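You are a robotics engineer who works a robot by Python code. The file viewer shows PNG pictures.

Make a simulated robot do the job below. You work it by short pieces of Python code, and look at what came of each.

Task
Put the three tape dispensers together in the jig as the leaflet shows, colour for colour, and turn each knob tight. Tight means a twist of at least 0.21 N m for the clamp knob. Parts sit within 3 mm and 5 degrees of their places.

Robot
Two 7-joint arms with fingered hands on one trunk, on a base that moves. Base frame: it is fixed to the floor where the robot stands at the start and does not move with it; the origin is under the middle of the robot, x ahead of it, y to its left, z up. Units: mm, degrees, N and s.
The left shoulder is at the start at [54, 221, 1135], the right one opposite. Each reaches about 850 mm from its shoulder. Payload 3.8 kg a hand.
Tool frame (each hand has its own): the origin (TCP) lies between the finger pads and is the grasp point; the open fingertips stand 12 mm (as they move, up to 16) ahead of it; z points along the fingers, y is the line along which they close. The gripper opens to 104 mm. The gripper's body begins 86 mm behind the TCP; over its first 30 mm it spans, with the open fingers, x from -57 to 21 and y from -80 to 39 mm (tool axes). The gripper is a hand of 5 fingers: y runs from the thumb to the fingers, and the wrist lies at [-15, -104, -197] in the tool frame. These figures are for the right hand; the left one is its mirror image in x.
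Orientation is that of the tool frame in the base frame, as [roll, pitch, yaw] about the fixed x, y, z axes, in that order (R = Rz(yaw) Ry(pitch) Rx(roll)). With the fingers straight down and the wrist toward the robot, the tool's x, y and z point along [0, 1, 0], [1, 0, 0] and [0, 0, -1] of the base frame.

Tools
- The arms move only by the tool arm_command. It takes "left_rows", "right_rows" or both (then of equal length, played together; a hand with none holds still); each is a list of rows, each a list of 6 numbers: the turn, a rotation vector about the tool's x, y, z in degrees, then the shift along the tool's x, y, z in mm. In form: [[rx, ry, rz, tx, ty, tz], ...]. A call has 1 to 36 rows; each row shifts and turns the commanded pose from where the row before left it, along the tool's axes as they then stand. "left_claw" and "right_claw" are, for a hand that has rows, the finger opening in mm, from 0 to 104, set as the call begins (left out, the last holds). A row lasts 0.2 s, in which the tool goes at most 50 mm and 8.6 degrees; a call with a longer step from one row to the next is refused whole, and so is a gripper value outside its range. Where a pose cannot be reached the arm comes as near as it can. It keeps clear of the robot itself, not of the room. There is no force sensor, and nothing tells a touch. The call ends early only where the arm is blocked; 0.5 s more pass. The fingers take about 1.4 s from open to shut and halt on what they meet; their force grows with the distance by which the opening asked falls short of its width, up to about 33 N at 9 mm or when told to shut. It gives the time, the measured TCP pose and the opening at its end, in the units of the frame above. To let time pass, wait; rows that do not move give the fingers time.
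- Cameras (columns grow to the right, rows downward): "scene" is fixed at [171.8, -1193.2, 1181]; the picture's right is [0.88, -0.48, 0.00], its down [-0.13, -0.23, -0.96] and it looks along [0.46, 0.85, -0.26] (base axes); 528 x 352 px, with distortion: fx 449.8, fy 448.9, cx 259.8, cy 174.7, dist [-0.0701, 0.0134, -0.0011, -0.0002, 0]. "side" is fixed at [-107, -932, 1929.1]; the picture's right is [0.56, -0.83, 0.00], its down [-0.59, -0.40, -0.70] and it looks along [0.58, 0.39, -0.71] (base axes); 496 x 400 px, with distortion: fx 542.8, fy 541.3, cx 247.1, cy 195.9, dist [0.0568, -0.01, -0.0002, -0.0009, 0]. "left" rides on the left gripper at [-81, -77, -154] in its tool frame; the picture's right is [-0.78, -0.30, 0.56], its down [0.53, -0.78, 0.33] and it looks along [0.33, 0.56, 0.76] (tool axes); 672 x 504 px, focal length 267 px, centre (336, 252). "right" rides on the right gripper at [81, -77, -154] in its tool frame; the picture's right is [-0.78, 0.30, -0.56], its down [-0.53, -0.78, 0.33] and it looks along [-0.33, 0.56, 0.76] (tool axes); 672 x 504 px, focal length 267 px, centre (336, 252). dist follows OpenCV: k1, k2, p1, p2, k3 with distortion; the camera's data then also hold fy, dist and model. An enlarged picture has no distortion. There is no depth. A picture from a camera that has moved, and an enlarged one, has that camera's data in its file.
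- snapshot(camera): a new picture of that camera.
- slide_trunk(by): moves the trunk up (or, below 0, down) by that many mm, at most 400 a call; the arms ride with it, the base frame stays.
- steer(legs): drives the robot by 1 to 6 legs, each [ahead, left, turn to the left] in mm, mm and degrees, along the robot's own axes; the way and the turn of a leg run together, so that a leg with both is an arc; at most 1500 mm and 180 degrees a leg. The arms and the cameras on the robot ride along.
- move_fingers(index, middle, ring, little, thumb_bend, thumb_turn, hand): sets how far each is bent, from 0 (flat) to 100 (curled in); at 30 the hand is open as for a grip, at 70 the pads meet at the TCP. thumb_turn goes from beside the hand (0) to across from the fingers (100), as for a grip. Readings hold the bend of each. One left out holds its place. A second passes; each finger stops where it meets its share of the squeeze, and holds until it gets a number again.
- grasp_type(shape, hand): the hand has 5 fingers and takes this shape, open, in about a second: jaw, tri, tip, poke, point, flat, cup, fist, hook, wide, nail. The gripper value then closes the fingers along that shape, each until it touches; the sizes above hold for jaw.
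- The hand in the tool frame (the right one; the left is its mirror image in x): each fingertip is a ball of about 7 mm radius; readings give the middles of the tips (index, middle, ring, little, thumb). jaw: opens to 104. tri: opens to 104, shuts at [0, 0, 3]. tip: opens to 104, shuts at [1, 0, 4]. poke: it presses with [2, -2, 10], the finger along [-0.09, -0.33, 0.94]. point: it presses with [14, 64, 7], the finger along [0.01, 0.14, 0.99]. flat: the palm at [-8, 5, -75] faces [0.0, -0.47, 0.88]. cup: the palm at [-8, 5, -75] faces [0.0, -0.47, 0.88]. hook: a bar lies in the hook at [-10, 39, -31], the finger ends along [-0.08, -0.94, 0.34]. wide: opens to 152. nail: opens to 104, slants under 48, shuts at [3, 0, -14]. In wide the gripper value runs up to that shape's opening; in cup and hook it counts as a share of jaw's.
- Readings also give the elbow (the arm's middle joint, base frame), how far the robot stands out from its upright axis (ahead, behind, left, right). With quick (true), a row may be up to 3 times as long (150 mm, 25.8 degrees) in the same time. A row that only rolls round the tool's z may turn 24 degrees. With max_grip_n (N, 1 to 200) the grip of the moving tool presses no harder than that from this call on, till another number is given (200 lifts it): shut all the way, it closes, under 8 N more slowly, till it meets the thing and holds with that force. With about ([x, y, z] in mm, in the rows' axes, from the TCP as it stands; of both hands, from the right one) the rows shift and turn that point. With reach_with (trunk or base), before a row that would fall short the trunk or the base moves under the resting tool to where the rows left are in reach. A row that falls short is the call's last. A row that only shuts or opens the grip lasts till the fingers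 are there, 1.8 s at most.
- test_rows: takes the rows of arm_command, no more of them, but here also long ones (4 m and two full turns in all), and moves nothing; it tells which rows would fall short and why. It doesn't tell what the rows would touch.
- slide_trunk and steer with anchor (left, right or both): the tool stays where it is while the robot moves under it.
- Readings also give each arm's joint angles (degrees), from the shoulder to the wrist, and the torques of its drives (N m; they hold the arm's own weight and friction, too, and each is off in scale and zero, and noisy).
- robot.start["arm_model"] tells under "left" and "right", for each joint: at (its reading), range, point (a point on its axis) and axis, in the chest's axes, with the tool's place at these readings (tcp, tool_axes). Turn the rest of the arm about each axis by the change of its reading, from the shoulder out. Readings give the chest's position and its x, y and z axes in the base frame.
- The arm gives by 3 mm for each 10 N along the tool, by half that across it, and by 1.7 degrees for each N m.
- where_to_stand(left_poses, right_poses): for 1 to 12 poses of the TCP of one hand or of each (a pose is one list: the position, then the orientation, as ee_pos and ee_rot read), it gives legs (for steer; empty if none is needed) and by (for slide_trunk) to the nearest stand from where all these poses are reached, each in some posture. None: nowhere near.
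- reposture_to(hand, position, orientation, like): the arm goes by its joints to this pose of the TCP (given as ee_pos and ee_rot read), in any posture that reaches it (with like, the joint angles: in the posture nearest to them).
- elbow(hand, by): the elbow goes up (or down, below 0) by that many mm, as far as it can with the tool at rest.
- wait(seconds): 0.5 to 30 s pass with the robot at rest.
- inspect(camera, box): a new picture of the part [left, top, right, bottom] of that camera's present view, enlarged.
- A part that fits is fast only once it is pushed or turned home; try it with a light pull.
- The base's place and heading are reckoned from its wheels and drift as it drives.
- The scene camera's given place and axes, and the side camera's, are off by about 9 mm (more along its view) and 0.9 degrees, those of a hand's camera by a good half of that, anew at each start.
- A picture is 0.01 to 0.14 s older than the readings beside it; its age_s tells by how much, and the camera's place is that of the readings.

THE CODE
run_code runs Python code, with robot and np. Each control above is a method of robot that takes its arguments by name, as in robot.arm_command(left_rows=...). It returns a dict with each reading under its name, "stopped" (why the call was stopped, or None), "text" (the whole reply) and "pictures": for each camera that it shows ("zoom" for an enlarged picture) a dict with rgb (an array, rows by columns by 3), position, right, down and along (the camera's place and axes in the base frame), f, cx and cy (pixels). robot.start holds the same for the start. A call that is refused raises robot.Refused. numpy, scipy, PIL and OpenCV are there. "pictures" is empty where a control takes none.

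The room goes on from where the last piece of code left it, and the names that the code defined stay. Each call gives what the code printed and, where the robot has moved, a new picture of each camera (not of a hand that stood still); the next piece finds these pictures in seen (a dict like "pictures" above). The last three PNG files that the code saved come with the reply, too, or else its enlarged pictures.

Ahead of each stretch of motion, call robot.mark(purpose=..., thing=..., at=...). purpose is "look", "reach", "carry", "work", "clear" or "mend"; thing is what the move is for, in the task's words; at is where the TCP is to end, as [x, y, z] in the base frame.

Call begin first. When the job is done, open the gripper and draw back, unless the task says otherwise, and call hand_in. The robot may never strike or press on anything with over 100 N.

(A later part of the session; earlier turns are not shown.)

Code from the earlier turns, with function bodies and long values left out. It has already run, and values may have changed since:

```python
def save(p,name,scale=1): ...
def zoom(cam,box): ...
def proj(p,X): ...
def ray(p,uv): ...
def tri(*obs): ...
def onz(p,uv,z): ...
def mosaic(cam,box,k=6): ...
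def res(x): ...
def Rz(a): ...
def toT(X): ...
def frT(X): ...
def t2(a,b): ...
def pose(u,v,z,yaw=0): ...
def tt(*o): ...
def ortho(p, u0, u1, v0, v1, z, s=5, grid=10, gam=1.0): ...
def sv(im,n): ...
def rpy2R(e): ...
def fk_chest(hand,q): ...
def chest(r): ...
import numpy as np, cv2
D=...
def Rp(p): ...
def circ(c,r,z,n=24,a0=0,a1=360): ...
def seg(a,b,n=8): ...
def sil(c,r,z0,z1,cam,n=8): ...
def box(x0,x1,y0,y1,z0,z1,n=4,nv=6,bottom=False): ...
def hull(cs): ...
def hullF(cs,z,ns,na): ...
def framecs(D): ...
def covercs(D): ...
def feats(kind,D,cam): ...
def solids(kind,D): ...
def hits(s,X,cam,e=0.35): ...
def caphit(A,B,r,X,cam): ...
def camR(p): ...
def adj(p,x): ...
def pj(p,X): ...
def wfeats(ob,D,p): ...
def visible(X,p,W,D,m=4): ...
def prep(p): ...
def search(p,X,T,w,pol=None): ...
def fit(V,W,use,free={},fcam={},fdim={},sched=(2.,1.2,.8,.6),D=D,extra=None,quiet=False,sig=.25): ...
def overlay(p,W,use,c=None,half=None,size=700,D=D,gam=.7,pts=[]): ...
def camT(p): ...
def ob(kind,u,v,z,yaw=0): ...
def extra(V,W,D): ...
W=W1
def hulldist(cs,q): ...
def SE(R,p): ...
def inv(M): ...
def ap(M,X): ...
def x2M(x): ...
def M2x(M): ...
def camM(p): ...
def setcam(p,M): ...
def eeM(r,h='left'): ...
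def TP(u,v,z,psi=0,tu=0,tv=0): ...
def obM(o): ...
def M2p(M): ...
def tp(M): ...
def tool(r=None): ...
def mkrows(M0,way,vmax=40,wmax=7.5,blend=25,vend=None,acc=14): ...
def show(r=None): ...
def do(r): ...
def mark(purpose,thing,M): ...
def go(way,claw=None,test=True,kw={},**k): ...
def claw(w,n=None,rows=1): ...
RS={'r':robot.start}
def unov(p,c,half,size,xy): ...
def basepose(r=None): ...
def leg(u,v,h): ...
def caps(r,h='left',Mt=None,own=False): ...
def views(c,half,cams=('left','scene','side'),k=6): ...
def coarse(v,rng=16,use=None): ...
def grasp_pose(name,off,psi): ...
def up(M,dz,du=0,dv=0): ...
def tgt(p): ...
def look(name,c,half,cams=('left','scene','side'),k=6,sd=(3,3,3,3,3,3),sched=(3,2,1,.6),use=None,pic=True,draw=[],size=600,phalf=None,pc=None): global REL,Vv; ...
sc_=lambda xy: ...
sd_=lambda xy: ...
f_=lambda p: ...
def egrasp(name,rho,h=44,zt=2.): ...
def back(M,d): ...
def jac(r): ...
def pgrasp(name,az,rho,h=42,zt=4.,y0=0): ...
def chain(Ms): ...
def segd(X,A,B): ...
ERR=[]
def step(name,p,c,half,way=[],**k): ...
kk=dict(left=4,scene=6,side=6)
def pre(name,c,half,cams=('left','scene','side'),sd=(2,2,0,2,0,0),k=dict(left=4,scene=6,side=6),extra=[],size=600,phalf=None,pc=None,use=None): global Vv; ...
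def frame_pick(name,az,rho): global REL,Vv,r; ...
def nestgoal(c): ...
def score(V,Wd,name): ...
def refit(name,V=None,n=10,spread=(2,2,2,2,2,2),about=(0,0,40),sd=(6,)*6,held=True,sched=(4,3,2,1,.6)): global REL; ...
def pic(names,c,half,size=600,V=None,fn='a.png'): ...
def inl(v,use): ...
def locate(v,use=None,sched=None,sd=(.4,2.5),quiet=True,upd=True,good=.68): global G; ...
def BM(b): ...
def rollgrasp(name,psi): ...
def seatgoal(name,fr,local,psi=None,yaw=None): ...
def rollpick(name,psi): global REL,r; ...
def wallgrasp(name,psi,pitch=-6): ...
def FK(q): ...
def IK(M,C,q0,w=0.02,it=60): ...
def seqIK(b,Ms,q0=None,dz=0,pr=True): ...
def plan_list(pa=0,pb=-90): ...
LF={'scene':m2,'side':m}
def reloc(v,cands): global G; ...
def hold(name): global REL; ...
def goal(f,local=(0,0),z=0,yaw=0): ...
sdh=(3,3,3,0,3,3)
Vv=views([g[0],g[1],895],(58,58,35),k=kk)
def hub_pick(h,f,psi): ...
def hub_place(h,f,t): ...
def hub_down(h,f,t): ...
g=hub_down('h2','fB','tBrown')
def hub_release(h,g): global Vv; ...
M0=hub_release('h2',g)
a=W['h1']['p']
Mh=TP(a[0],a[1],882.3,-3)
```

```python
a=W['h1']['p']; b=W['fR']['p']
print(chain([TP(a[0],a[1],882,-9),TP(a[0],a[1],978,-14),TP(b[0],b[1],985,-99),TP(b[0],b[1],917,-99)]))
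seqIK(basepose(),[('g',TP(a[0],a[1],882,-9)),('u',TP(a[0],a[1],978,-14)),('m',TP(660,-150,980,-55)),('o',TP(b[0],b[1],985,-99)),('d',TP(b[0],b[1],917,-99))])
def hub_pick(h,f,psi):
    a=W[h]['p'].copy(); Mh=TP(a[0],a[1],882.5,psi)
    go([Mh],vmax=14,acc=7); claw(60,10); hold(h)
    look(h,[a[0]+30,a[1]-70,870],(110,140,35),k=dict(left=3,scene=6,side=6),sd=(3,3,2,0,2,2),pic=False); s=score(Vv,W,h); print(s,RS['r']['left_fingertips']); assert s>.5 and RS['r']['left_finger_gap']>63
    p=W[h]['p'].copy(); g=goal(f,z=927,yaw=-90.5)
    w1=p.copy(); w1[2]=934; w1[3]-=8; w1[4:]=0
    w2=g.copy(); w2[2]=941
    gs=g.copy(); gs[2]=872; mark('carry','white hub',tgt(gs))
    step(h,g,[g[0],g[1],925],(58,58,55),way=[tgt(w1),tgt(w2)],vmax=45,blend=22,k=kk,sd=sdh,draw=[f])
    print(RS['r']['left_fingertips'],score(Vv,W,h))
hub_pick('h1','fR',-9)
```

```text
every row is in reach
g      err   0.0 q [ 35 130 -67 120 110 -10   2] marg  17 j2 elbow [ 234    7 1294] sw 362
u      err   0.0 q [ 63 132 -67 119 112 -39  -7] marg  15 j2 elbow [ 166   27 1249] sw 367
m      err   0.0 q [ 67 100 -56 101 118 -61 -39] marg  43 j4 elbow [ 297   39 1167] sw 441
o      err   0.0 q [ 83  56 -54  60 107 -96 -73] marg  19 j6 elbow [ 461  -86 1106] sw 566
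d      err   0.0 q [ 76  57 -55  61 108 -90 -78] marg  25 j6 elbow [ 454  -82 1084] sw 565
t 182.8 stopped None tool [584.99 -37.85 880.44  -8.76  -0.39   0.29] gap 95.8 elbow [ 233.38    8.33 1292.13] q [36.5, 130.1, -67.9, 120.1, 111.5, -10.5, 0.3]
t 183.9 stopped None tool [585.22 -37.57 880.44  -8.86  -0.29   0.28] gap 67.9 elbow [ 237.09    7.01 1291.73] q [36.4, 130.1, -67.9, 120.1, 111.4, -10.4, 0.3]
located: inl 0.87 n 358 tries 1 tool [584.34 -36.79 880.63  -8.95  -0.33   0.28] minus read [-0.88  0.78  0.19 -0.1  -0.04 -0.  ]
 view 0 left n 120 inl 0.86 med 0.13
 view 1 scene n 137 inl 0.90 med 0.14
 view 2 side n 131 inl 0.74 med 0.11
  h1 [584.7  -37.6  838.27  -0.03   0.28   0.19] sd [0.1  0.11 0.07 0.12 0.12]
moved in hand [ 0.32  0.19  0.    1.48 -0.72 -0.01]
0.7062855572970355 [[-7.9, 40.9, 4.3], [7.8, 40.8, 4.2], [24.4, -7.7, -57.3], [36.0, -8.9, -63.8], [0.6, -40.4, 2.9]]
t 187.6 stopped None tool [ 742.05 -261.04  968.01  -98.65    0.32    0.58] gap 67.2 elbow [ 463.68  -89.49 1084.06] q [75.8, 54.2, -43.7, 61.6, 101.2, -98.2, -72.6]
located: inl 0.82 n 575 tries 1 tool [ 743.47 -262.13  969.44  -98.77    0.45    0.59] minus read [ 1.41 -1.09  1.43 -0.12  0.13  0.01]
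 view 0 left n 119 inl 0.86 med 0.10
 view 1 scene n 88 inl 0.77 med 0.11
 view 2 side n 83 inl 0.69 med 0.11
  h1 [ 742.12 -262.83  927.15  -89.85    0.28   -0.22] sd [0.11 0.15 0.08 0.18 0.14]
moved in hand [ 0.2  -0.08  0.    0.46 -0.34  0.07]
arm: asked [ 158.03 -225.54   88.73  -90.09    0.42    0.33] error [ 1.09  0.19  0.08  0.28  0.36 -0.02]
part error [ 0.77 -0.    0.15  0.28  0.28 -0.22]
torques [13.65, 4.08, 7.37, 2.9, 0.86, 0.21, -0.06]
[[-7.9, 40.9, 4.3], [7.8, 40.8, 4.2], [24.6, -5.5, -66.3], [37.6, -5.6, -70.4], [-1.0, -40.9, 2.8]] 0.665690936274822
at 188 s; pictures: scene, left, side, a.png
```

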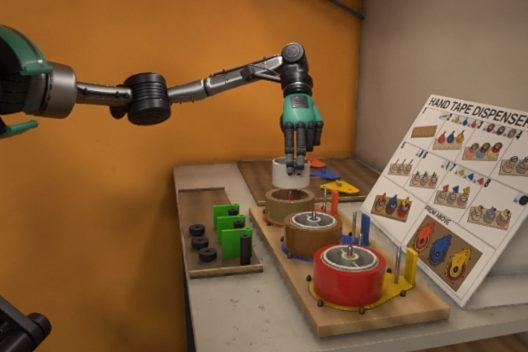

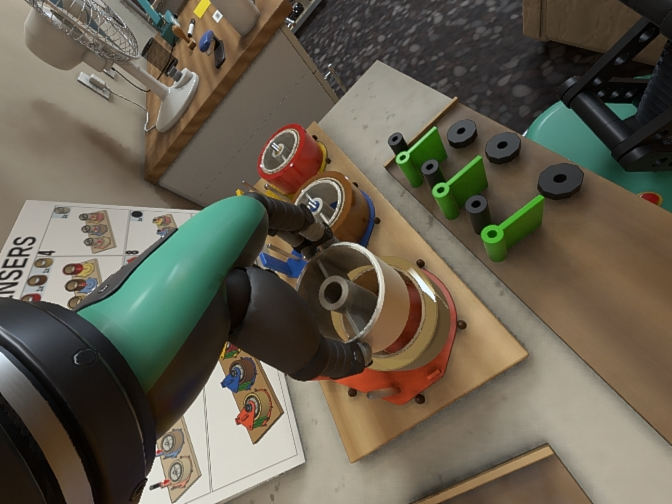

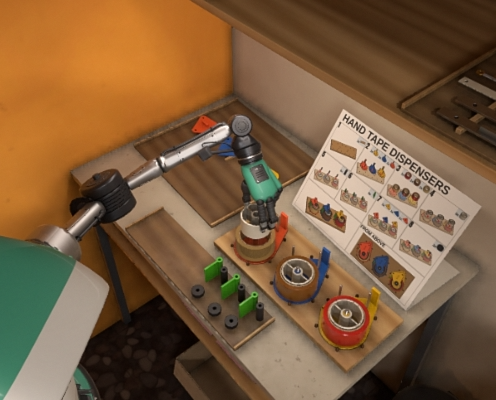

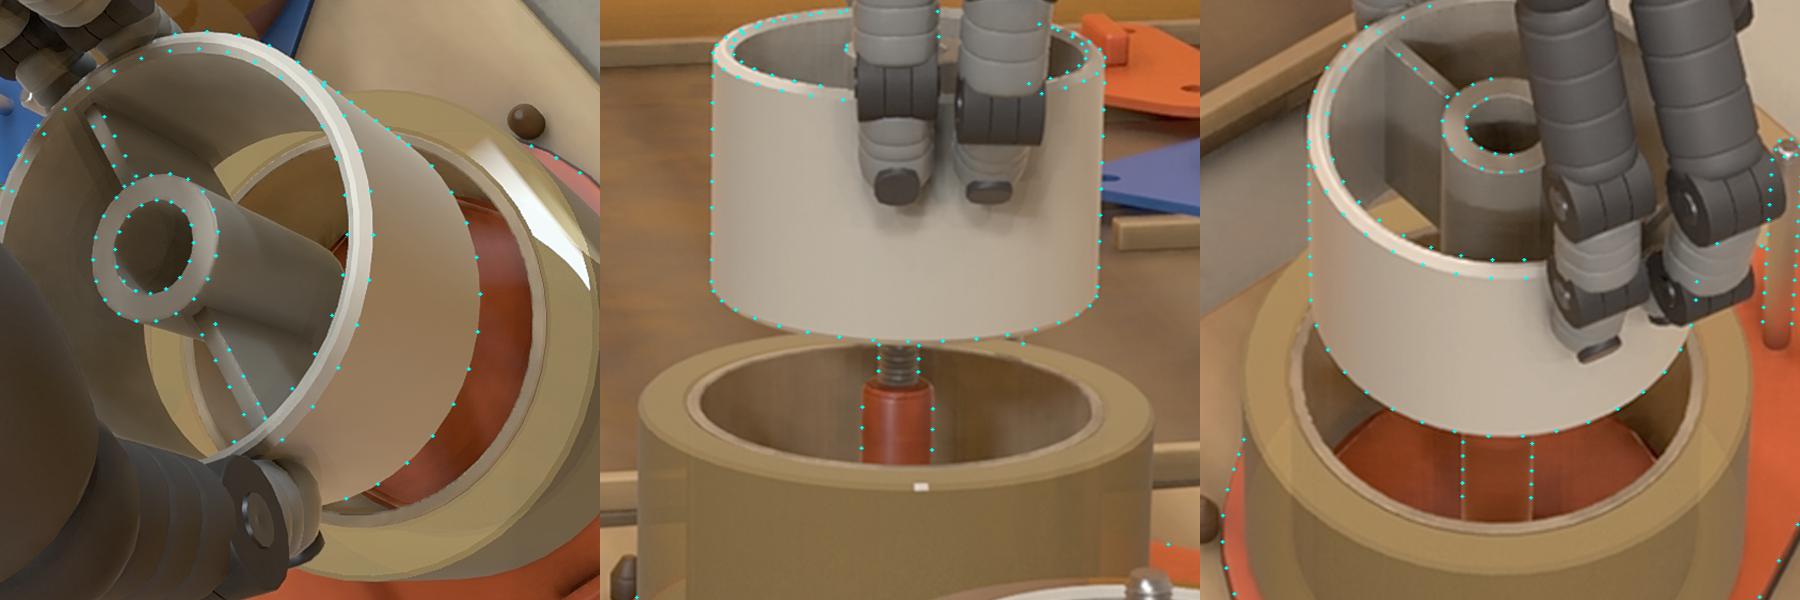

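```python
h,f,t='h1','fR','tTan'
V2,W2,_=fit(Vv,W,[f,t],free={f:(2,2,0,1,0,0),t:(2,2,0,0,0,0)}); W[f]=W2[f]; W[t]=W2[t]
g=goal(f,z=911.5,yaw=-90); g[:2]=(W[f]['p'][:2]+W[t]['p'][:2])/2
step(h,g,[g[0],g[1],920],(58,58,50),vmax=10,acc=5,k=kk,sd=sdh,draw=[t])
e=np.linalg.norm(W[h]['p'][:2]-g[:2]); print('err',e); assert e<2.2
g=hub_down(h,f,t)
```

```text
view 0 left n 173 inl 0.92 med 0.10
 view 1 scene n 209 inl 0.76 med 0.15
 view 2 side n 224 inl 0.72 med 0.18
  fR [ 741.36 -262.93  853.21    0.43    0.      0.  ] sd [0.06 0.08 0.11]
  tTan [ 740.93 -262.66  856.33  -70.14    0.04   -0.01] sd [0.05 0.06]
t 188.7 stopped None tool [ 743.08 -261.91  953.34  -98.67    0.33    0.5 ] gap 67.2 elbow [ 461.86  -90.05 1078.21] q [73.7, 54.6, -43.5, 62.2, 101.3, -96.6, -73.4]
located: inl 0.82 n 579 tries 1 tool [ 742.42 -262.33  953.17  -98.62    0.4     0.48] minus read [-0.66 -0.42 -0.17  0.05  0.07 -0.02]
 view 0 left n 123 inl 0.81 med 0.07
 view 1 scene n 89 inl 0.73 med 0.11
 view 2 side n 86 inl 0.74 med 0.15
  h1 [ 741.2  -263.05  910.88  -89.7     0.25   -0.27] sd [0.11 0.13 0.08 0.16 0.14]
moved in hand [-0.05  0.01 -0.   -0.01  0.05  0.01]
arm: asked [ -0.82   0.25 -15.66   0.28  -0.29   0.22] error [-0.22 -0.45 -0.62 -0.13  0.24 -0.32]
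part error [ 0.06 -0.26 -0.62 -0.13  0.25 -0.27]
torques [13.8, 3.8, 7.32, 2.47, 0.76, 0.14, -0.12]
err 0.26202465724211754
t 190.4 stopped None tool [ 742.08 -263.28  919.17  -98.32    0.1     1.24] gap 67.1 elbow [ 461.78  -90.3  1069.15] q [69.7, 54.3, -43.3, 61.4, 101.4, -93.7, -75.6]
located: inl 0.91 n 333 tries 1 tool [ 741.84 -262.01  918.1   -98.21    0.07    1.19] minus read [-0.24  1.27 -1.06  0.1  -0.04 -0.05]
 view 0 left n 105 inl 0.80 med 0.10
 view 1 scene n 61 inl 0.74 med 0.14
 view 2 side n 65 inl 0.69 med 0.18
  h1 [ 740.75 -263.15  875.73  -89.29   -0.16   -0.31] sd [0.18 0.19 0.09 0.21 0.21]
moved in hand [ 0.74 -0.09 -0.    0.17  0.64 -0.11]
arm: asked [  0.18   0.43 -35.38   0.63  -0.26   0.28] error [-0.76 -0.11  0.31 -0.22 -0.08  0.43]
part error [-0.44 -0.33  0.22 -0.22 -0.16 -0.31]
torques [13.92, 4.41, 7.28, 2.1, 0.63, -0.1, -0.13]
[[-7.9, 40.9, 4.3], [7.8, 40.8, 4.2], [24.6, -5.5, -66.3], [37.6, -5.6, -70.4], [-1.0, -40.9, 2.8]] 0.6580135723382489
at 190 s; pictures: scene, left, side, a.png
```

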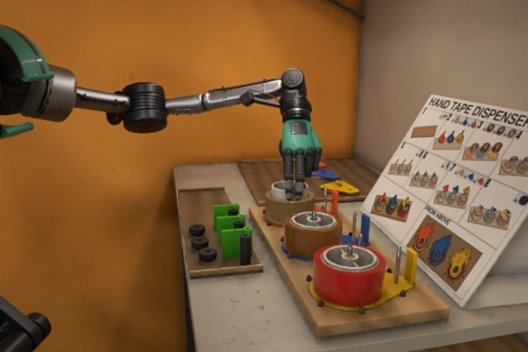

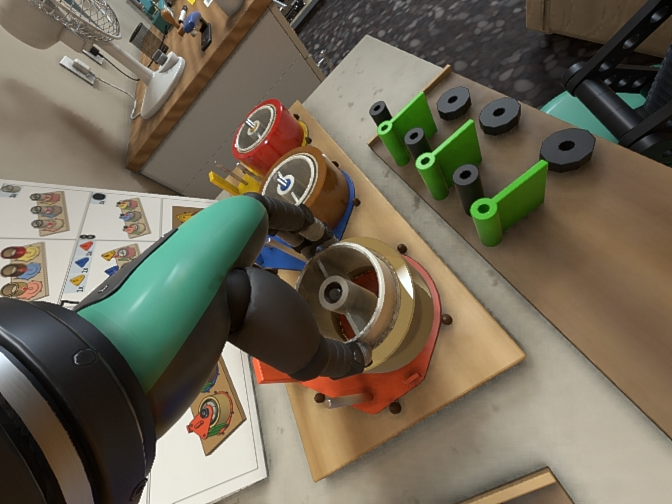

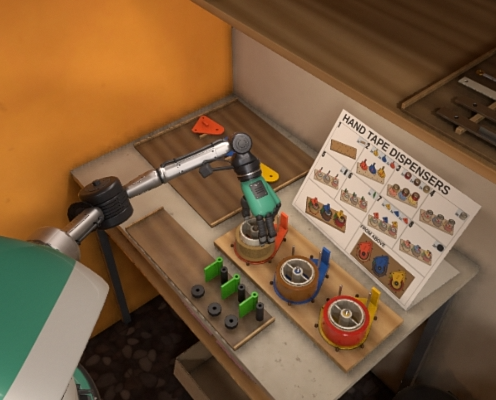

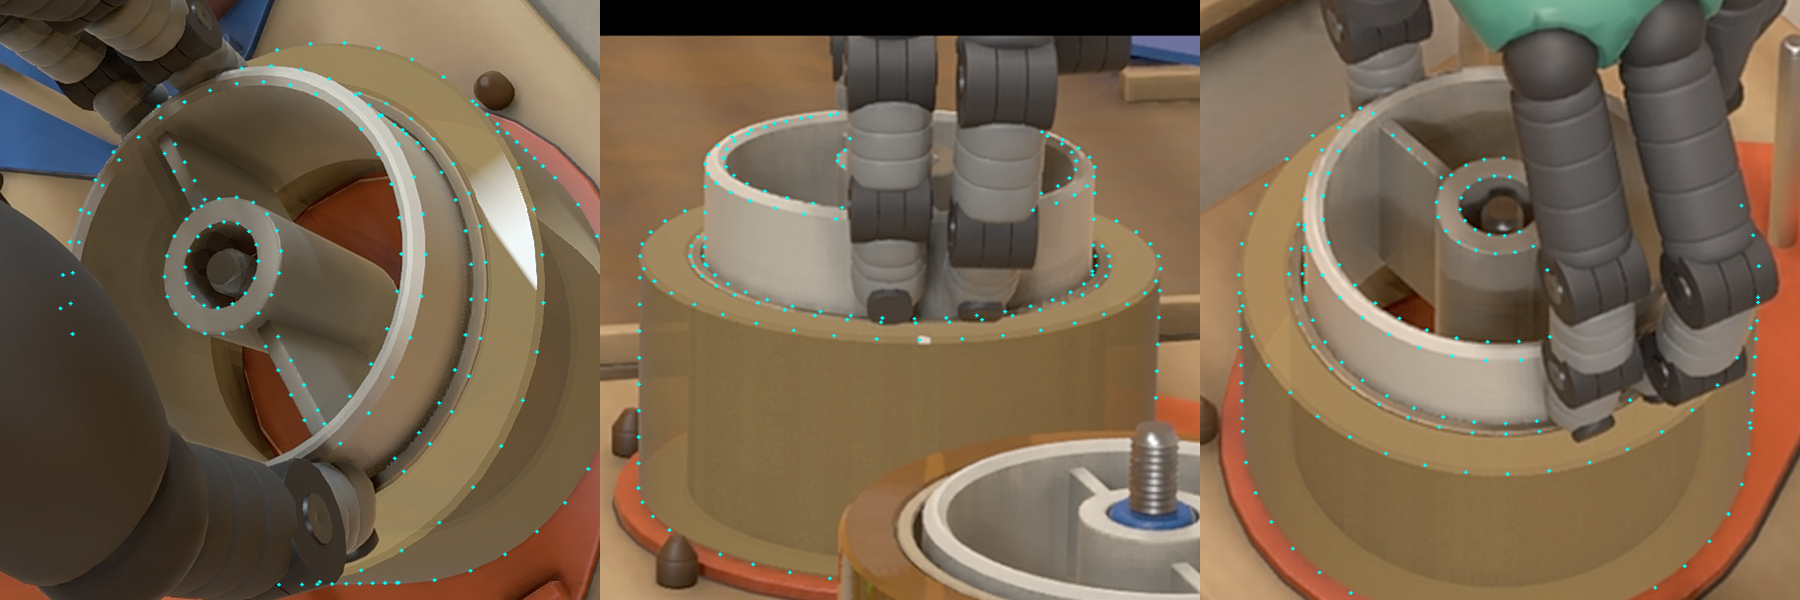

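```python
M0=hub_release('h1',g)
def rolgrasp(n,psi,z=886.3):
    a=W[n]['p']; return TP(a[0],a[1],z,psi)@SE(np.eye(3),[-0.4,-1.7,0])
Mr=rolgrasp('r1',-6)
print(chain([up(M0,32),up(Mr,55),Mr,up(Mr,70),TP(817,-262,975,-15),TP(817,-262,917,-15),TP(819,-564,975,-20),TP(819,-564,917,-20)]))
mark('reach','black roller',Mr)
go([up(M0,30)],vmax=30,acc=14,vend=20) if False else None
r_=mkrows(tool(),[up(M0,36),up(Mr,62),up(Mr,20)],vmax=45,blend=18); print(len(r_))
# the fingers narrow only once they are above the stud
do(robot.arm_command(left_rows=r_[:4],left_claw=84))
go([up(Mr,60),up(Mr,20)],claw=32,vmax=45,blend=18)
a=W['r1']['p']
pre('r1',[a[0],a[1],865],(60,60,35),sd=(2,2,0,0,0,0),pc=[a[0],a[1],878],phalf=45)
print(RS['r']['left_fingertips'])
```

```text
t 191.9 stopped None tool [ 740.97 -260.08  919.31  -98.21    0.07    1.19] gap 80.4 elbow [ 454.33  -86.5  1066.74] q [69.5, 54.4, -43.2, 61.6, 101.4, -93.6, -75.5]
 view 0 left n 117 inl 0.78 med 0.12
 view 1 scene n 60 inl 0.60 med 0.23
 view 2 side n 64 inl 0.80 med 0.18
  h1 [ 741.2  -263.61  859.26  -90.84    0.1    -0.13] sd [0.25 0.25 0.16 0.36 0.21 0.23]
  cam 0 [ 0.    0.01 -0.01 -0.05 -0.11  2.03] sd [0.09 0.09 0.1  0.35 0.41 0.49]
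0.6256057637200769
every row is in reach
17
t 193.2 stopped None tool [ 722.08 -267.24  951.29  -84.31   -0.49    0.82] gap 84.2 elbow [ 426.1   -49.28 1078.79] q [65.5, 64.0, -41.8, 78.0, 104.2, -84.0, -56.3]
t 196.6 stopped None tool [ 620.35 -288.9   905.     -6.42    0.31    0.15] gap 31.8 elbow [ 349.67   17.49 1125.86] q [47.7, 87.1, -45.5, 132.8, 50.7, -68.8, 65.4]
located: inl 0.91 n 512 tries 1 tool [ 620.75 -291.25  904.93   -6.56    0.07   -0.03] minus read [ 0.41 -2.35 -0.07 -0.15 -0.25 -0.17]
 view 0 left n 65 inl 0.94 med 0.09
 view 1 scene n 33 inl 1.00 med 0.14
 view 2 side n 60 inl 0.73 med 0.11
  r1 [ 619.55 -289.99  838.08    0.      0.      0.  ] sd [0.08 0.09]
[[-8.4, 23.3, 3.8], [8.7, 23.3, 4.2], [24.6, -6.7, -55.0], [36.5, -8.7, -62.5], [-0.2, -24.4, 3.0]]
at 197 s; pictures: scene, left, side, b.png, a.png
```

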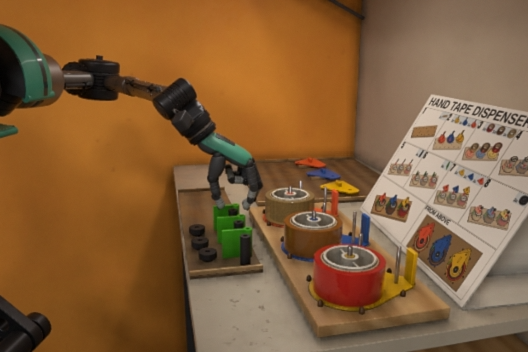

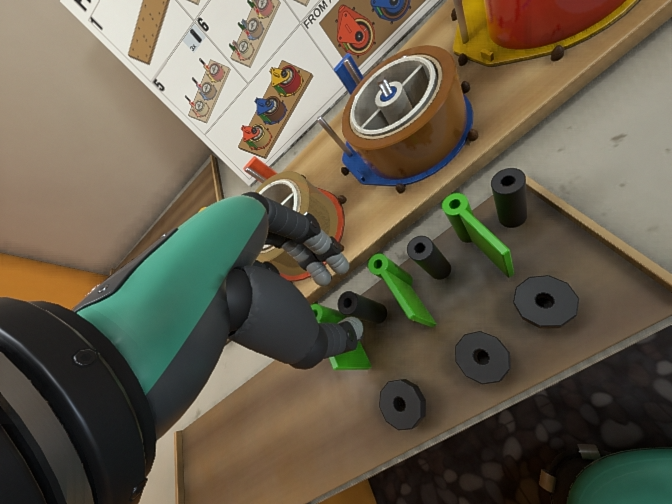

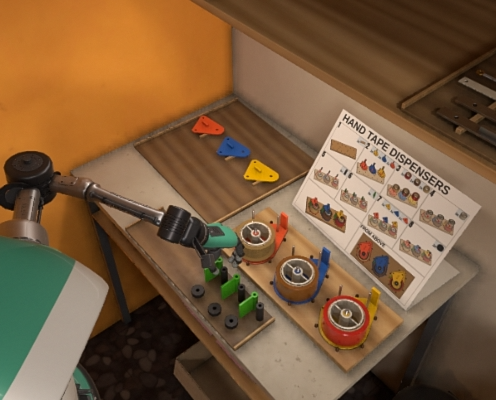

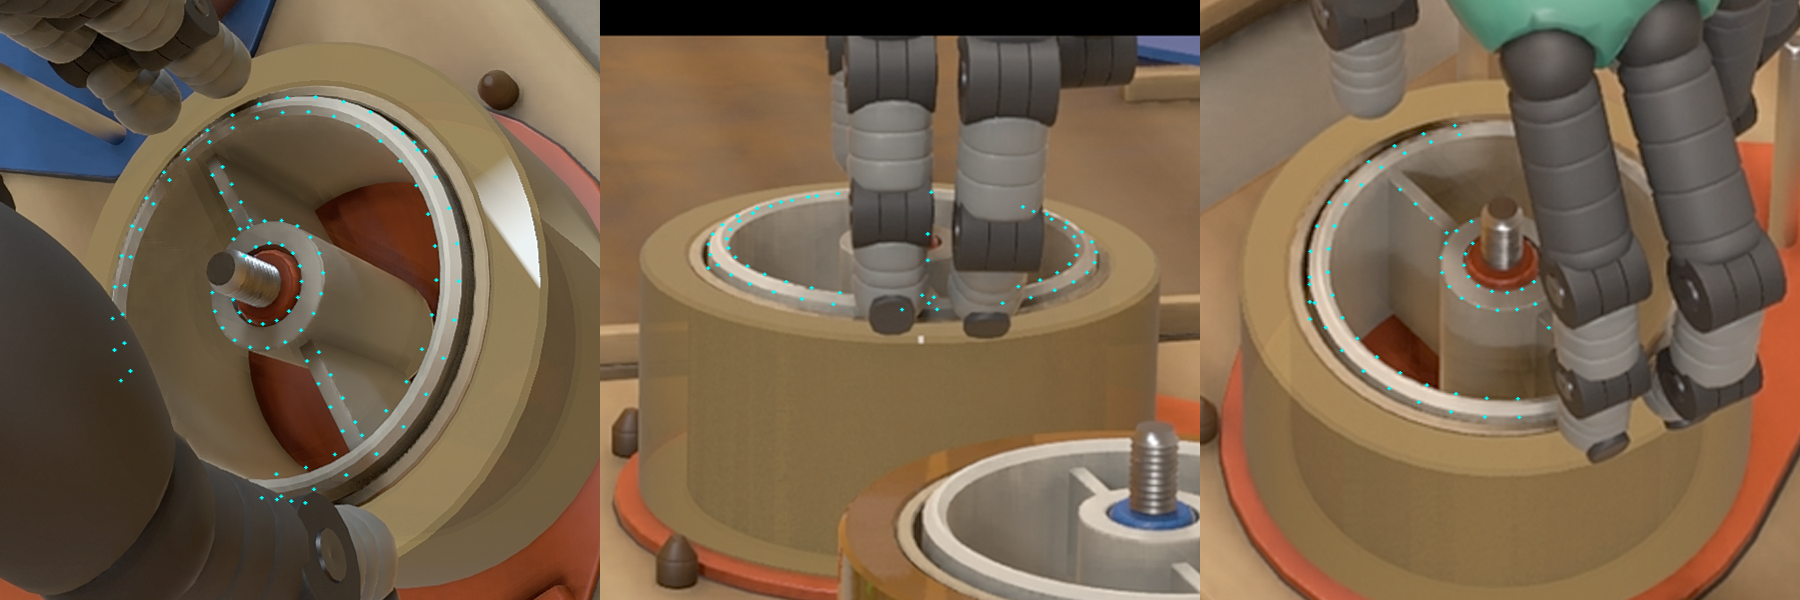

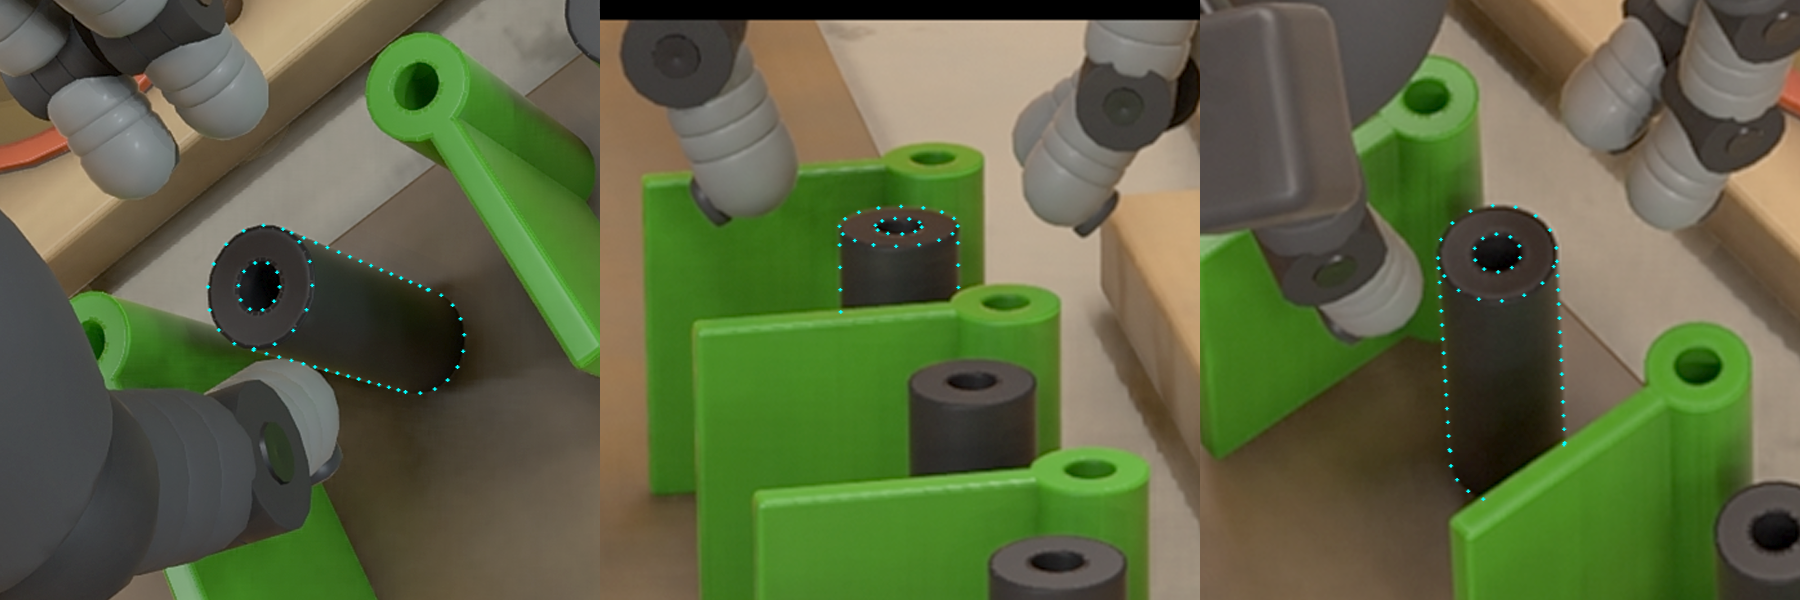

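```python
def settle(M,c,half,tol=1.0,k=4):
    """check the hand's place from its camera; nudge once if it is off"""
    v=views(c,half,cams=('left',),k=k)[0]; locate(v); e=M[:3,3]-tool()[:3,3]; print('off',e)
    if np.linalg.norm(e[:2])>tol or abs(e[2])>2*tol:
        go([M],vmax=6,acc=4); v=views(c,half,cams=('left',),k=k)[0]; locate(v); print('off',M[:3,3]-tool()[:3,3])
Mr=rolgrasp('r1',-6); a=W['r1']['p'].copy()
go([up(Mr,11),Mr],vmax=10,acc=5,blend=3)
settle(Mr,[a[0],a[1]-30,865],(60,80,35),tol=1.3)
claw(8.5,6); hold('r1')
sdo=(3,3,2,0,4,4)
look('r1',[a[0],a[1],865],(60,60,35),k=kk,sd=sdo,pc=[a[0],a[1],872],phalf=42); print(score(Vv,W,'r1'),RS['r']['left_fingertips'])
```

```text
t 197.9 stopped None tool [ 615.43 -292.11  888.21   -5.66   -0.14   -0.  ] gap 31.8 elbow [ 349.34   16.12 1122.54] q [45.7, 87.1, -47.0, 133.4, 47.2, -67.7, 68.5]
located: inl 0.89 n 788 tries 1 tool [ 615.55 -290.57  887.44   -5.63   -0.04   -0.05] minus read [ 0.12  1.54 -0.77  0.04  0.09 -0.05]
off [ 2.27  0.35 -1.14]
t 198.4 stopped None tool [ 617.   -290.15  886.15   -6.13    0.05   -0.16] gap 31.8 elbow [ 347.7    20.57 1119.94] q [45.6, 87.0, -47.1, 132.8, 47.3, -67.1, 67.6]
located: inl 0.88 n 801 tries 1 tool [ 617.65 -290.04  886.4    -5.97    0.02   -0.07] minus read [ 0.65  0.12  0.25  0.15 -0.03  0.09]
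off [ 0.16 -0.18 -0.1 ]
t 199.9 stopped None tool [ 617.68 -290.13  886.6    -5.97    0.02   -0.07] gap 12.4 elbow [ 347.89   20.06 1120.49] q [45.6, 87.0, -47.1, 132.8, 47.2, -67.1, 67.6]
located: inl 0.91 n 418 tries 1 tool [ 617.95 -290.06  885.95   -6.11    0.08   -0.03] minus read [ 0.27  0.07 -0.65 -0.14  0.05  0.03]
 view 0 left n 49 inl 0.96 med 0.09
 view 1 scene n 23 inl 0.91 med 0.09
 view 2 side n 43 inl 0.77 med 0.15
  r1 [ 619.   -289.35  838.31   -0.14    0.54    1.26] sd [0.2  0.22 0.18 0.29 0.25]
moved in hand [ 0.48  1.23 -0.   -0.8   0.53  0.89]
0.740879160685167 [[-8.6, 11.7, 3.9], [7.3, 13.7, 4.1], [24.6, -7.1, -60.3], [35.9, -6.7, -67.3], [0.1, -13.7, 3.1]]
at 200 s; pictures: scene, left, side, a.png
```

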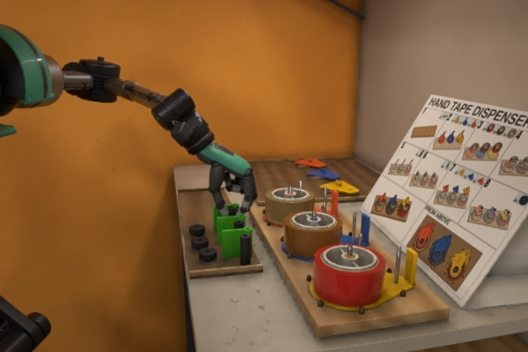

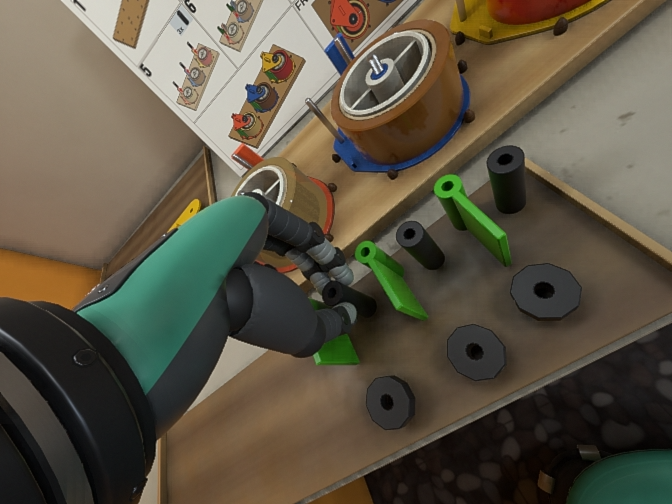

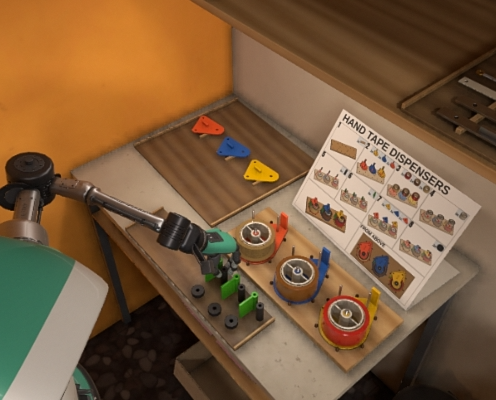

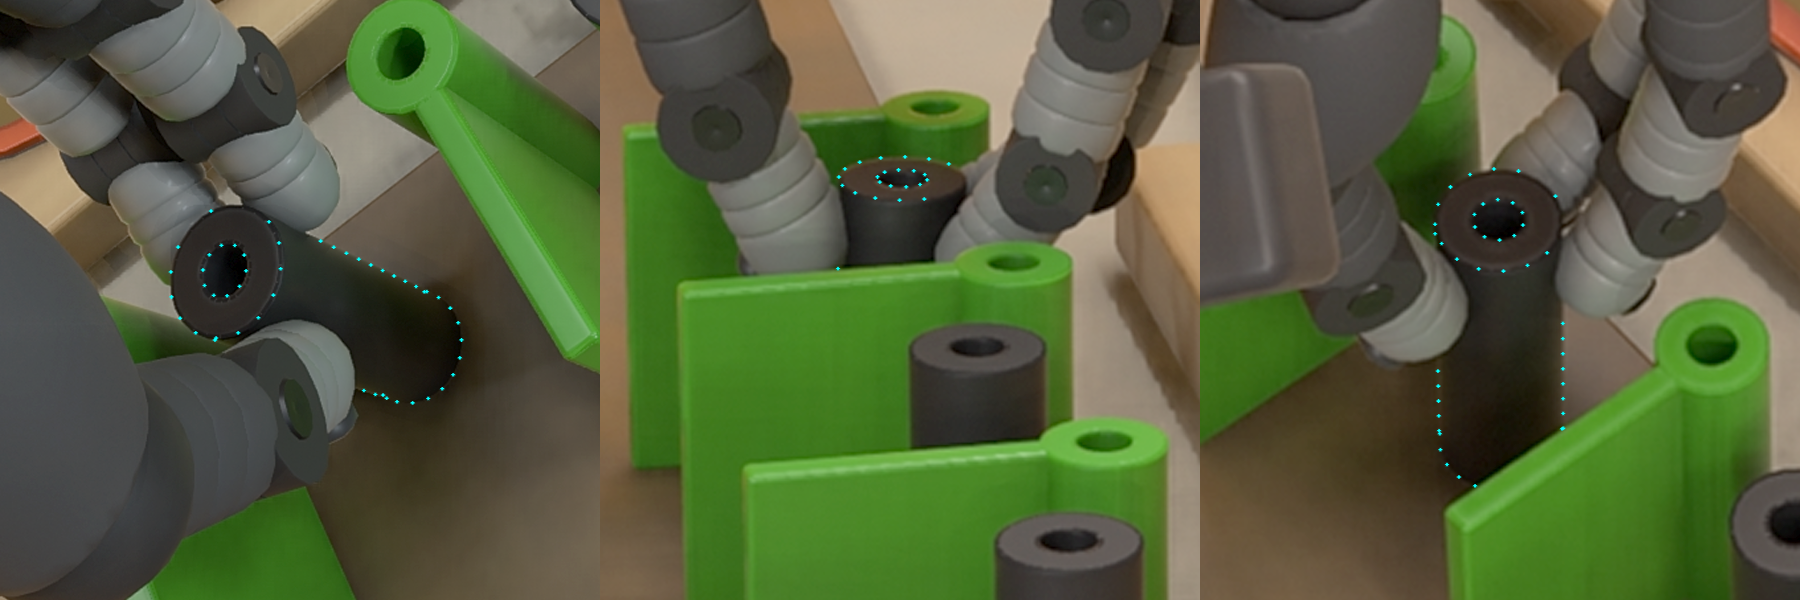

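```python
PA=(D['ax'],D['ay']); PB=(D['bx'],D['by'])
def rolgoal(n,f,z,psi):
    g=goal(f,PA,z); g[3]=W[n]['p'][3]+psi-tp(tool())[3]; return g
mark('carry','black roller',tgt(rolgoal('r1','fR',869,-12)))
go([up(tool(),15)],vmax=12,acc=6)
look('r1',[a[0],a[1],875],(60,60,40),k=kk,sd=sdo,pc=[a[0],a[1],882],phalf=42); s=score(Vv,W,'r1'); print(s,RS['r']['left_fingertips'])
assert s>.5 and W['r1']['p'][2]>848
def rol_carry(n,f,psi):
    p=W[n]['p'].copy(); g=rolgoal(n,f,919,psi)
    w1=p.copy(); w1[2]=936; w1[4:]=0
    w2=g.copy(); w2[2]=938
    step(n,g,[g[0]-15,g[1],915],(55,45,58),way=[tgt(w1),tgt(w2)],vmax=42,blend=20,k=kk,sd=sdo,draw=[f],pc=[g[0],g[1],935],phalf=48)
    print(RS['r']['left_fingertips'],score(Vv,W,n))
rol_carry('r1','fR',-12)
```

```text
t 200.9 stopped None tool [ 620.86 -290.15  900.35   -6.11    0.08   -0.03] gap 12.4 elbow [ 352.7    19.01 1122.69] q [47.0, 87.4, -45.5, 133.0, 50.0, -68.6, 66.2]
located: inl 0.92 n 460 tries 1 tool [ 619.11 -289.6   900.99   -6.13    0.11   -0.06] minus read [-1.75  0.55  0.63 -0.02  0.04 -0.02]
 view 0 left n 50 inl 1.00 med 0.06
 view 1 scene n 29 inl 1.00 med 0.11
 view 2 side n 49 inl 0.80 med 0.14
  r1 [ 619.67 -288.89  853.24   -0.15    0.53    1.94] sd [0.18 0.17 0.16 0.24 0.24]
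moved in hand [-0.05  0.7  -0.   -0.51 -0.04 -0.13]
0.8035894847377019 [[-8.6, 11.7, 3.9], [7.3, 13.7, 4.1], [25.3, -4.4, -65.7], [36.9, -4.8, -70.7], [-0.3, -13.3, 1.5]]
t 203.3 stopped None tool [ 813.15 -263.45  966.68  -11.92   -0.64   -1.75] gap 13.7 elbow [ 437.94  -60.08 1070.94] q [66.3, 60.6, -41.9, 86.3, 57.3, -71.8, 24.5]
located: inl 0.87 n 299 tries 1 tool [ 814.5  -263.3   966.87  -11.99   -0.38   -1.66] minus read [ 1.35  0.15  0.19 -0.06  0.27  0.09]
 view 0 left n 46 inl 0.98 med 0.10
 view 1 scene n 52 inl 0.90 med 0.13
 view 2 side n 48 inl 0.94 med 0.10
  r1 [ 816.72 -261.63  919.2    -6.01    1.44    0.28] sd [0.15 0.17 0.14 0.25 0.22]
moved in hand [1.19 0.12 0.   0.12 1.44 0.04]
arm: asked [196.19  27.2   65.72  -5.87  -0.73  -1.89] error [-0.8  -0.9   0.17  0.01  0.25  0.29]
part error [-0.77  0.73  0.2   0.01  1.44  0.28]
torques [12.37, 5.24, 8.31, 2.31, -0.35, 0.73, -0.06]
[[-8.6, 11.7, 3.9], [9.7, 11.8, 1.8], [24.4, -3.6, -66.3], [37.0, -5.4, -70.6], [-0.3, -13.3, 1.5]] 0.7935290100574626
at 203 s; pictures: scene, left, side, a.png
```

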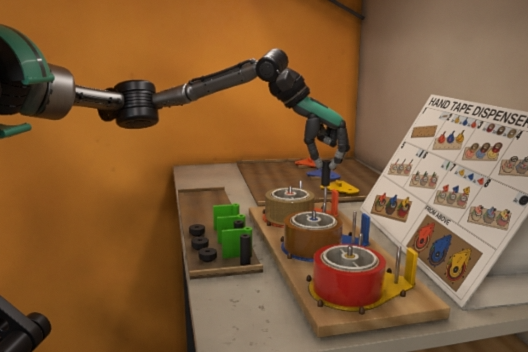

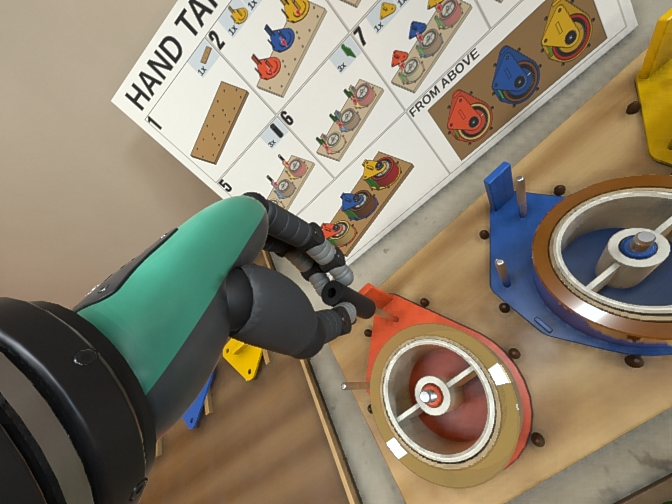

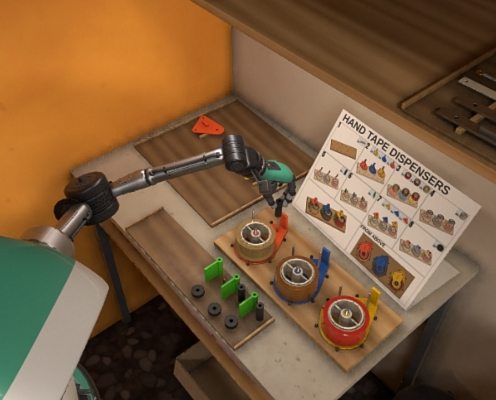

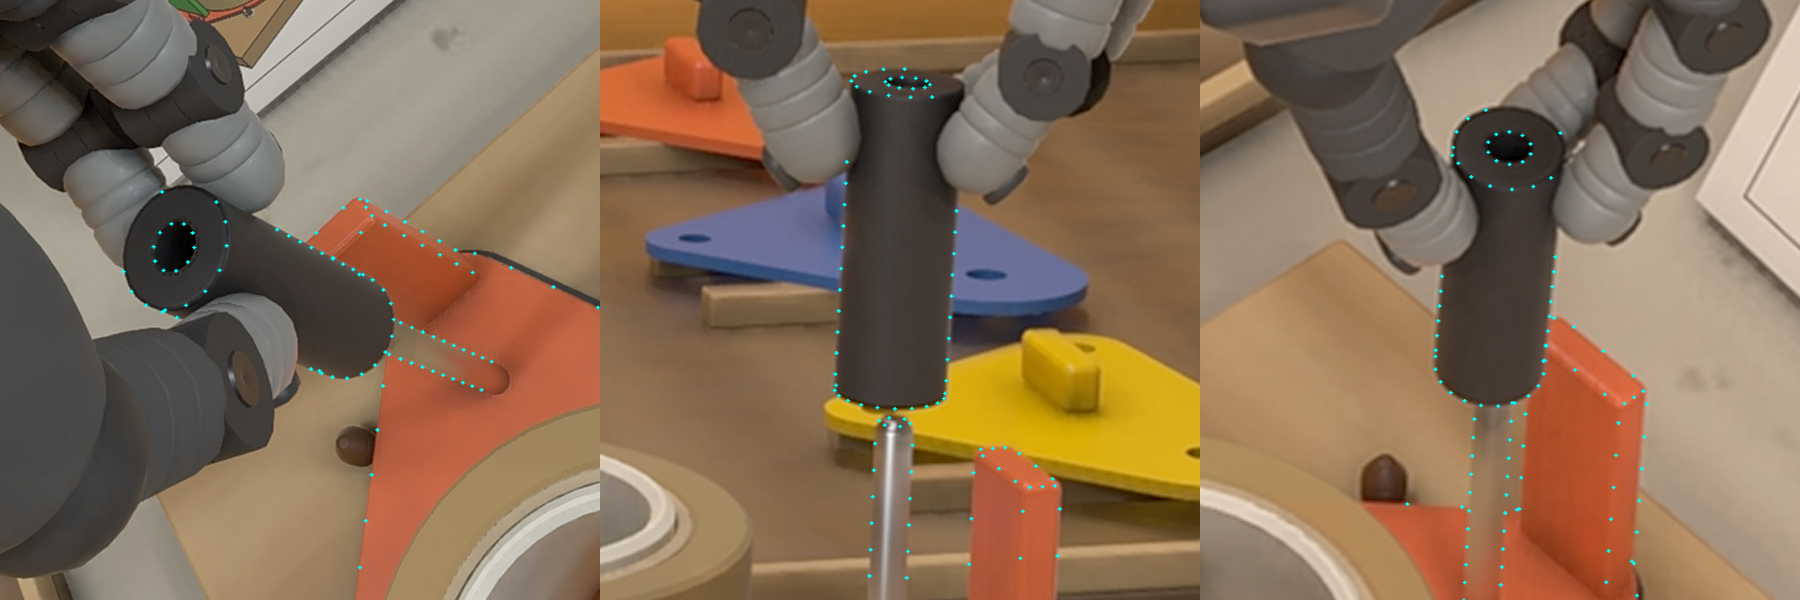

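```python
LF['left']=mosaic('left',[420,0,620,170],6)
def refF(f,V=None,sd=(1,1,0,1,0,0)):
    V2,W2,_=fit(V or Vv,W,[f],free={f:sd},sched=(1.5,1,.6)); W[f]=W2[f]
def rol_start(n,f,psi):
    refF(f)
    g=rolgoal(n,f,910.5,psi); w=g.copy(); w[2]=min(917.5,W[n]['p'][2]-1)
    step(n,g,[g[0]-15,g[1],912],(55,45,55),way=[tgt(w)],vmax=4,acc=2,blend=1,k=kk,sd=sdo,draw=[f],pc=[g[0],g[1],928],phalf=48)
    p=W[n]['p']; ok=np.linalg.norm(p[:2]-g[:2])<1.3 and p[2]<913 and np.hypot(*p[4:])<4 and score(Vv,W,n)>.5
    print('ok',ok,RS['r']['left_fingertips'],score(Vv,W,n)); return ok
def rol_down(n,f,psi):
    g=rolgoal(n,f,0,psi); g[2]=917.5-(tool()[2,3]-W[n]['p'][2])
    step(n,g,[g[0]-15,g[1],890],(55,45,40),vmax=10,acc=4,k=kk,sd=sdo,draw=[f],pc=[g[0],g[1],897],phalf=48)
    print(RS['r']['left_fingertips'],score(Vv,W,n))
if rol_start('r1','fR',-12): rol_down('r1','fR',-12)
```

```text
view 0 left n 106 inl 0.88 med 0.09
 view 1 scene n 88 inl 0.83 med 0.16
 view 2 side n 99 inl 0.76 med 0.12
  fR [ 741.28 -262.93  853.21    0.41    0.      0.  ] sd [0.07 0.11 0.08]
t 204.3 stopped None tool [ 815.75 -259.28  961.89  -11.96   -1.74   -2.29] gap 13.7 elbow [ 436.08  -54.39 1070.19] q [64.5, 61.6, -41.2, 86.6, 58.1, -69.3, 24.7]
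located: inl 0.87 n 307 tries 1 tool [ 815.41 -261.06  961.59  -11.9    -1.77   -2.41] minus read [-0.34 -1.78 -0.3   0.06 -0.04 -0.12]
 view 0 left n 49 inl 0.94 med 0.10
 view 1 scene n 53 inl 0.96 med 0.15
 view 2 side n 52 inl 0.90 med 0.10
  r1 [ 818.25 -259.74  915.05   -5.94    0.77   -0.21] sd [0.15 0.17 0.13 0.24 0.22]
moved in hand [ 0.7   0.34 -0.   -0.09  0.81  1.11]
arm: asked [ 0.45  0.45 -8.69  0.01 -1.44 -0.28] error [ 0.47  1.79  3.41  0.08  0.05 -0.47]
part error [ 0.84  2.64  4.55  0.09  0.77 -0.21]
torques [9.52, 4.18, 6.52, 1.7, -0.13, 0.27, -0.07]
ok False [[-8.6, 11.7, 3.9], [9.7, 11.8, 1.8], [24.4, -3.6, -66.3], [37.0, -5.4, -70.6], [-0.3, -13.3, 1.5]] 0.8061164984647351
at 204 s; pictures: scene, left, side, a.png
```

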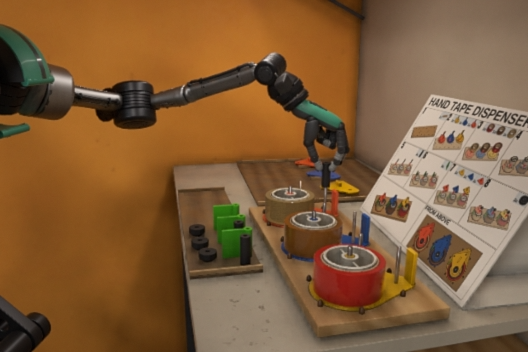

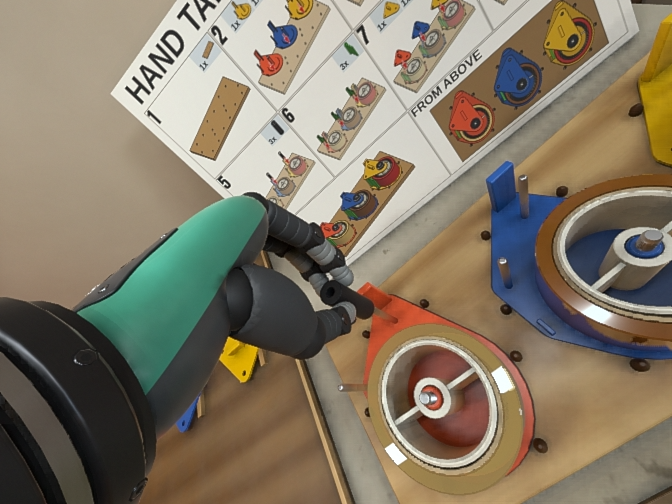

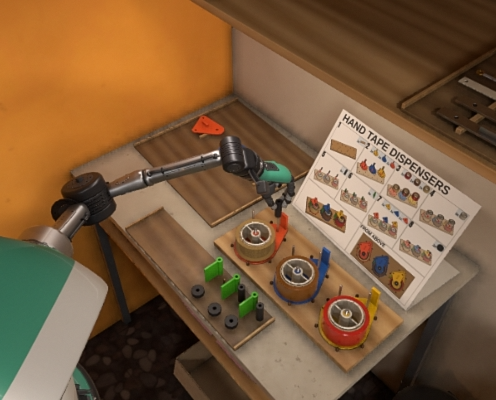

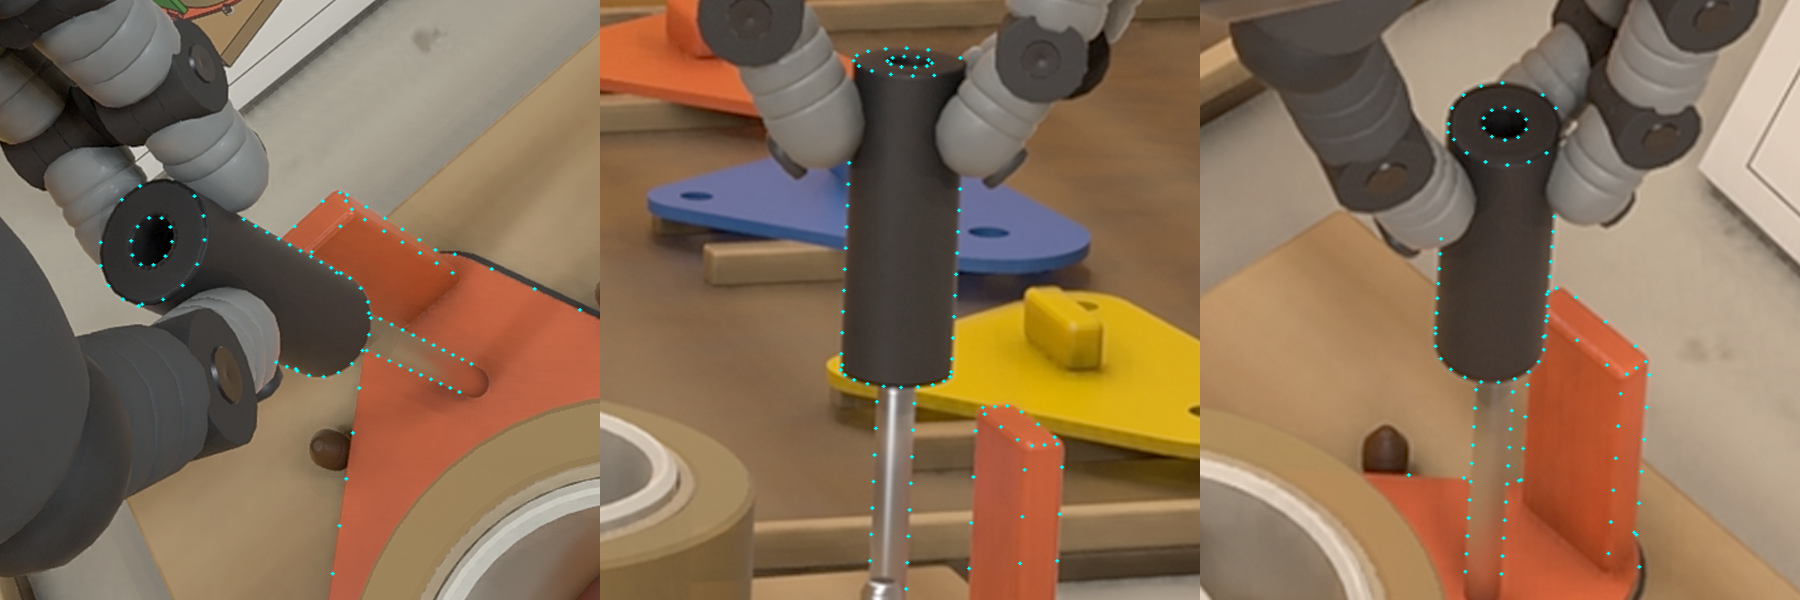

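```python
n,f='r1','fR'
g=rolgoal(n,f,919,-12); p=W[n]['p']; d=g[:2]-p[:2]; M0=tool()
mark('mend','black roller',up(M0,3,*d))
go([up(M0,6),up(M0,7,*d)],vmax=5,acc=3,blend=1)
look(n,[g[0]-15,g[1],912],(55,45,55),k=kk,sd=sdo,draw=[f],pc=[g[0],g[1],928],phalf=48); print(W[n]['p']-g)
print(len(ERR)); print(ERR[-1])
```

```text
t 205.3 stopped None tool [ 815.77 -265.96  964.17  -12.     -1.56   -2.35] gap 12.8 elbow [ 434.78  -60.49 1068.13] q [65.2, 61.1, -41.2, 86.8, 57.8, -70.3, 25.0]
located: inl 0.87 n 303 tries 1 tool [ 815.13 -264.89  964.54  -11.92   -1.61   -2.23] minus read [-0.63  1.07  0.37  0.08 -0.05  0.12]
 view 0 left n 49 inl 0.96 med 0.08
 view 1 scene n 54 inl 0.85 med 0.15
 view 2 side n 50 inl 0.88 med 0.14
  r1 [ 817.4  -264.1   917.8    -5.96   -0.05   -0.09] sd [0.15 0.17 0.14 0.24 0.22]
moved in hand [-0.98 -0.16  0.   -0.35 -0.7  -0.18]
[-0.   -1.71 -1.2   0.08 -0.05 -0.09]
29
(array([ 0.45,  0.45, -8.69,  0.01, -1.44, -0.28]), array([ 0.47,  1.79,  3.41,  0.08,  0.05, -0.47]))
at 205 s; pictures: scene, left, side, a.png
```

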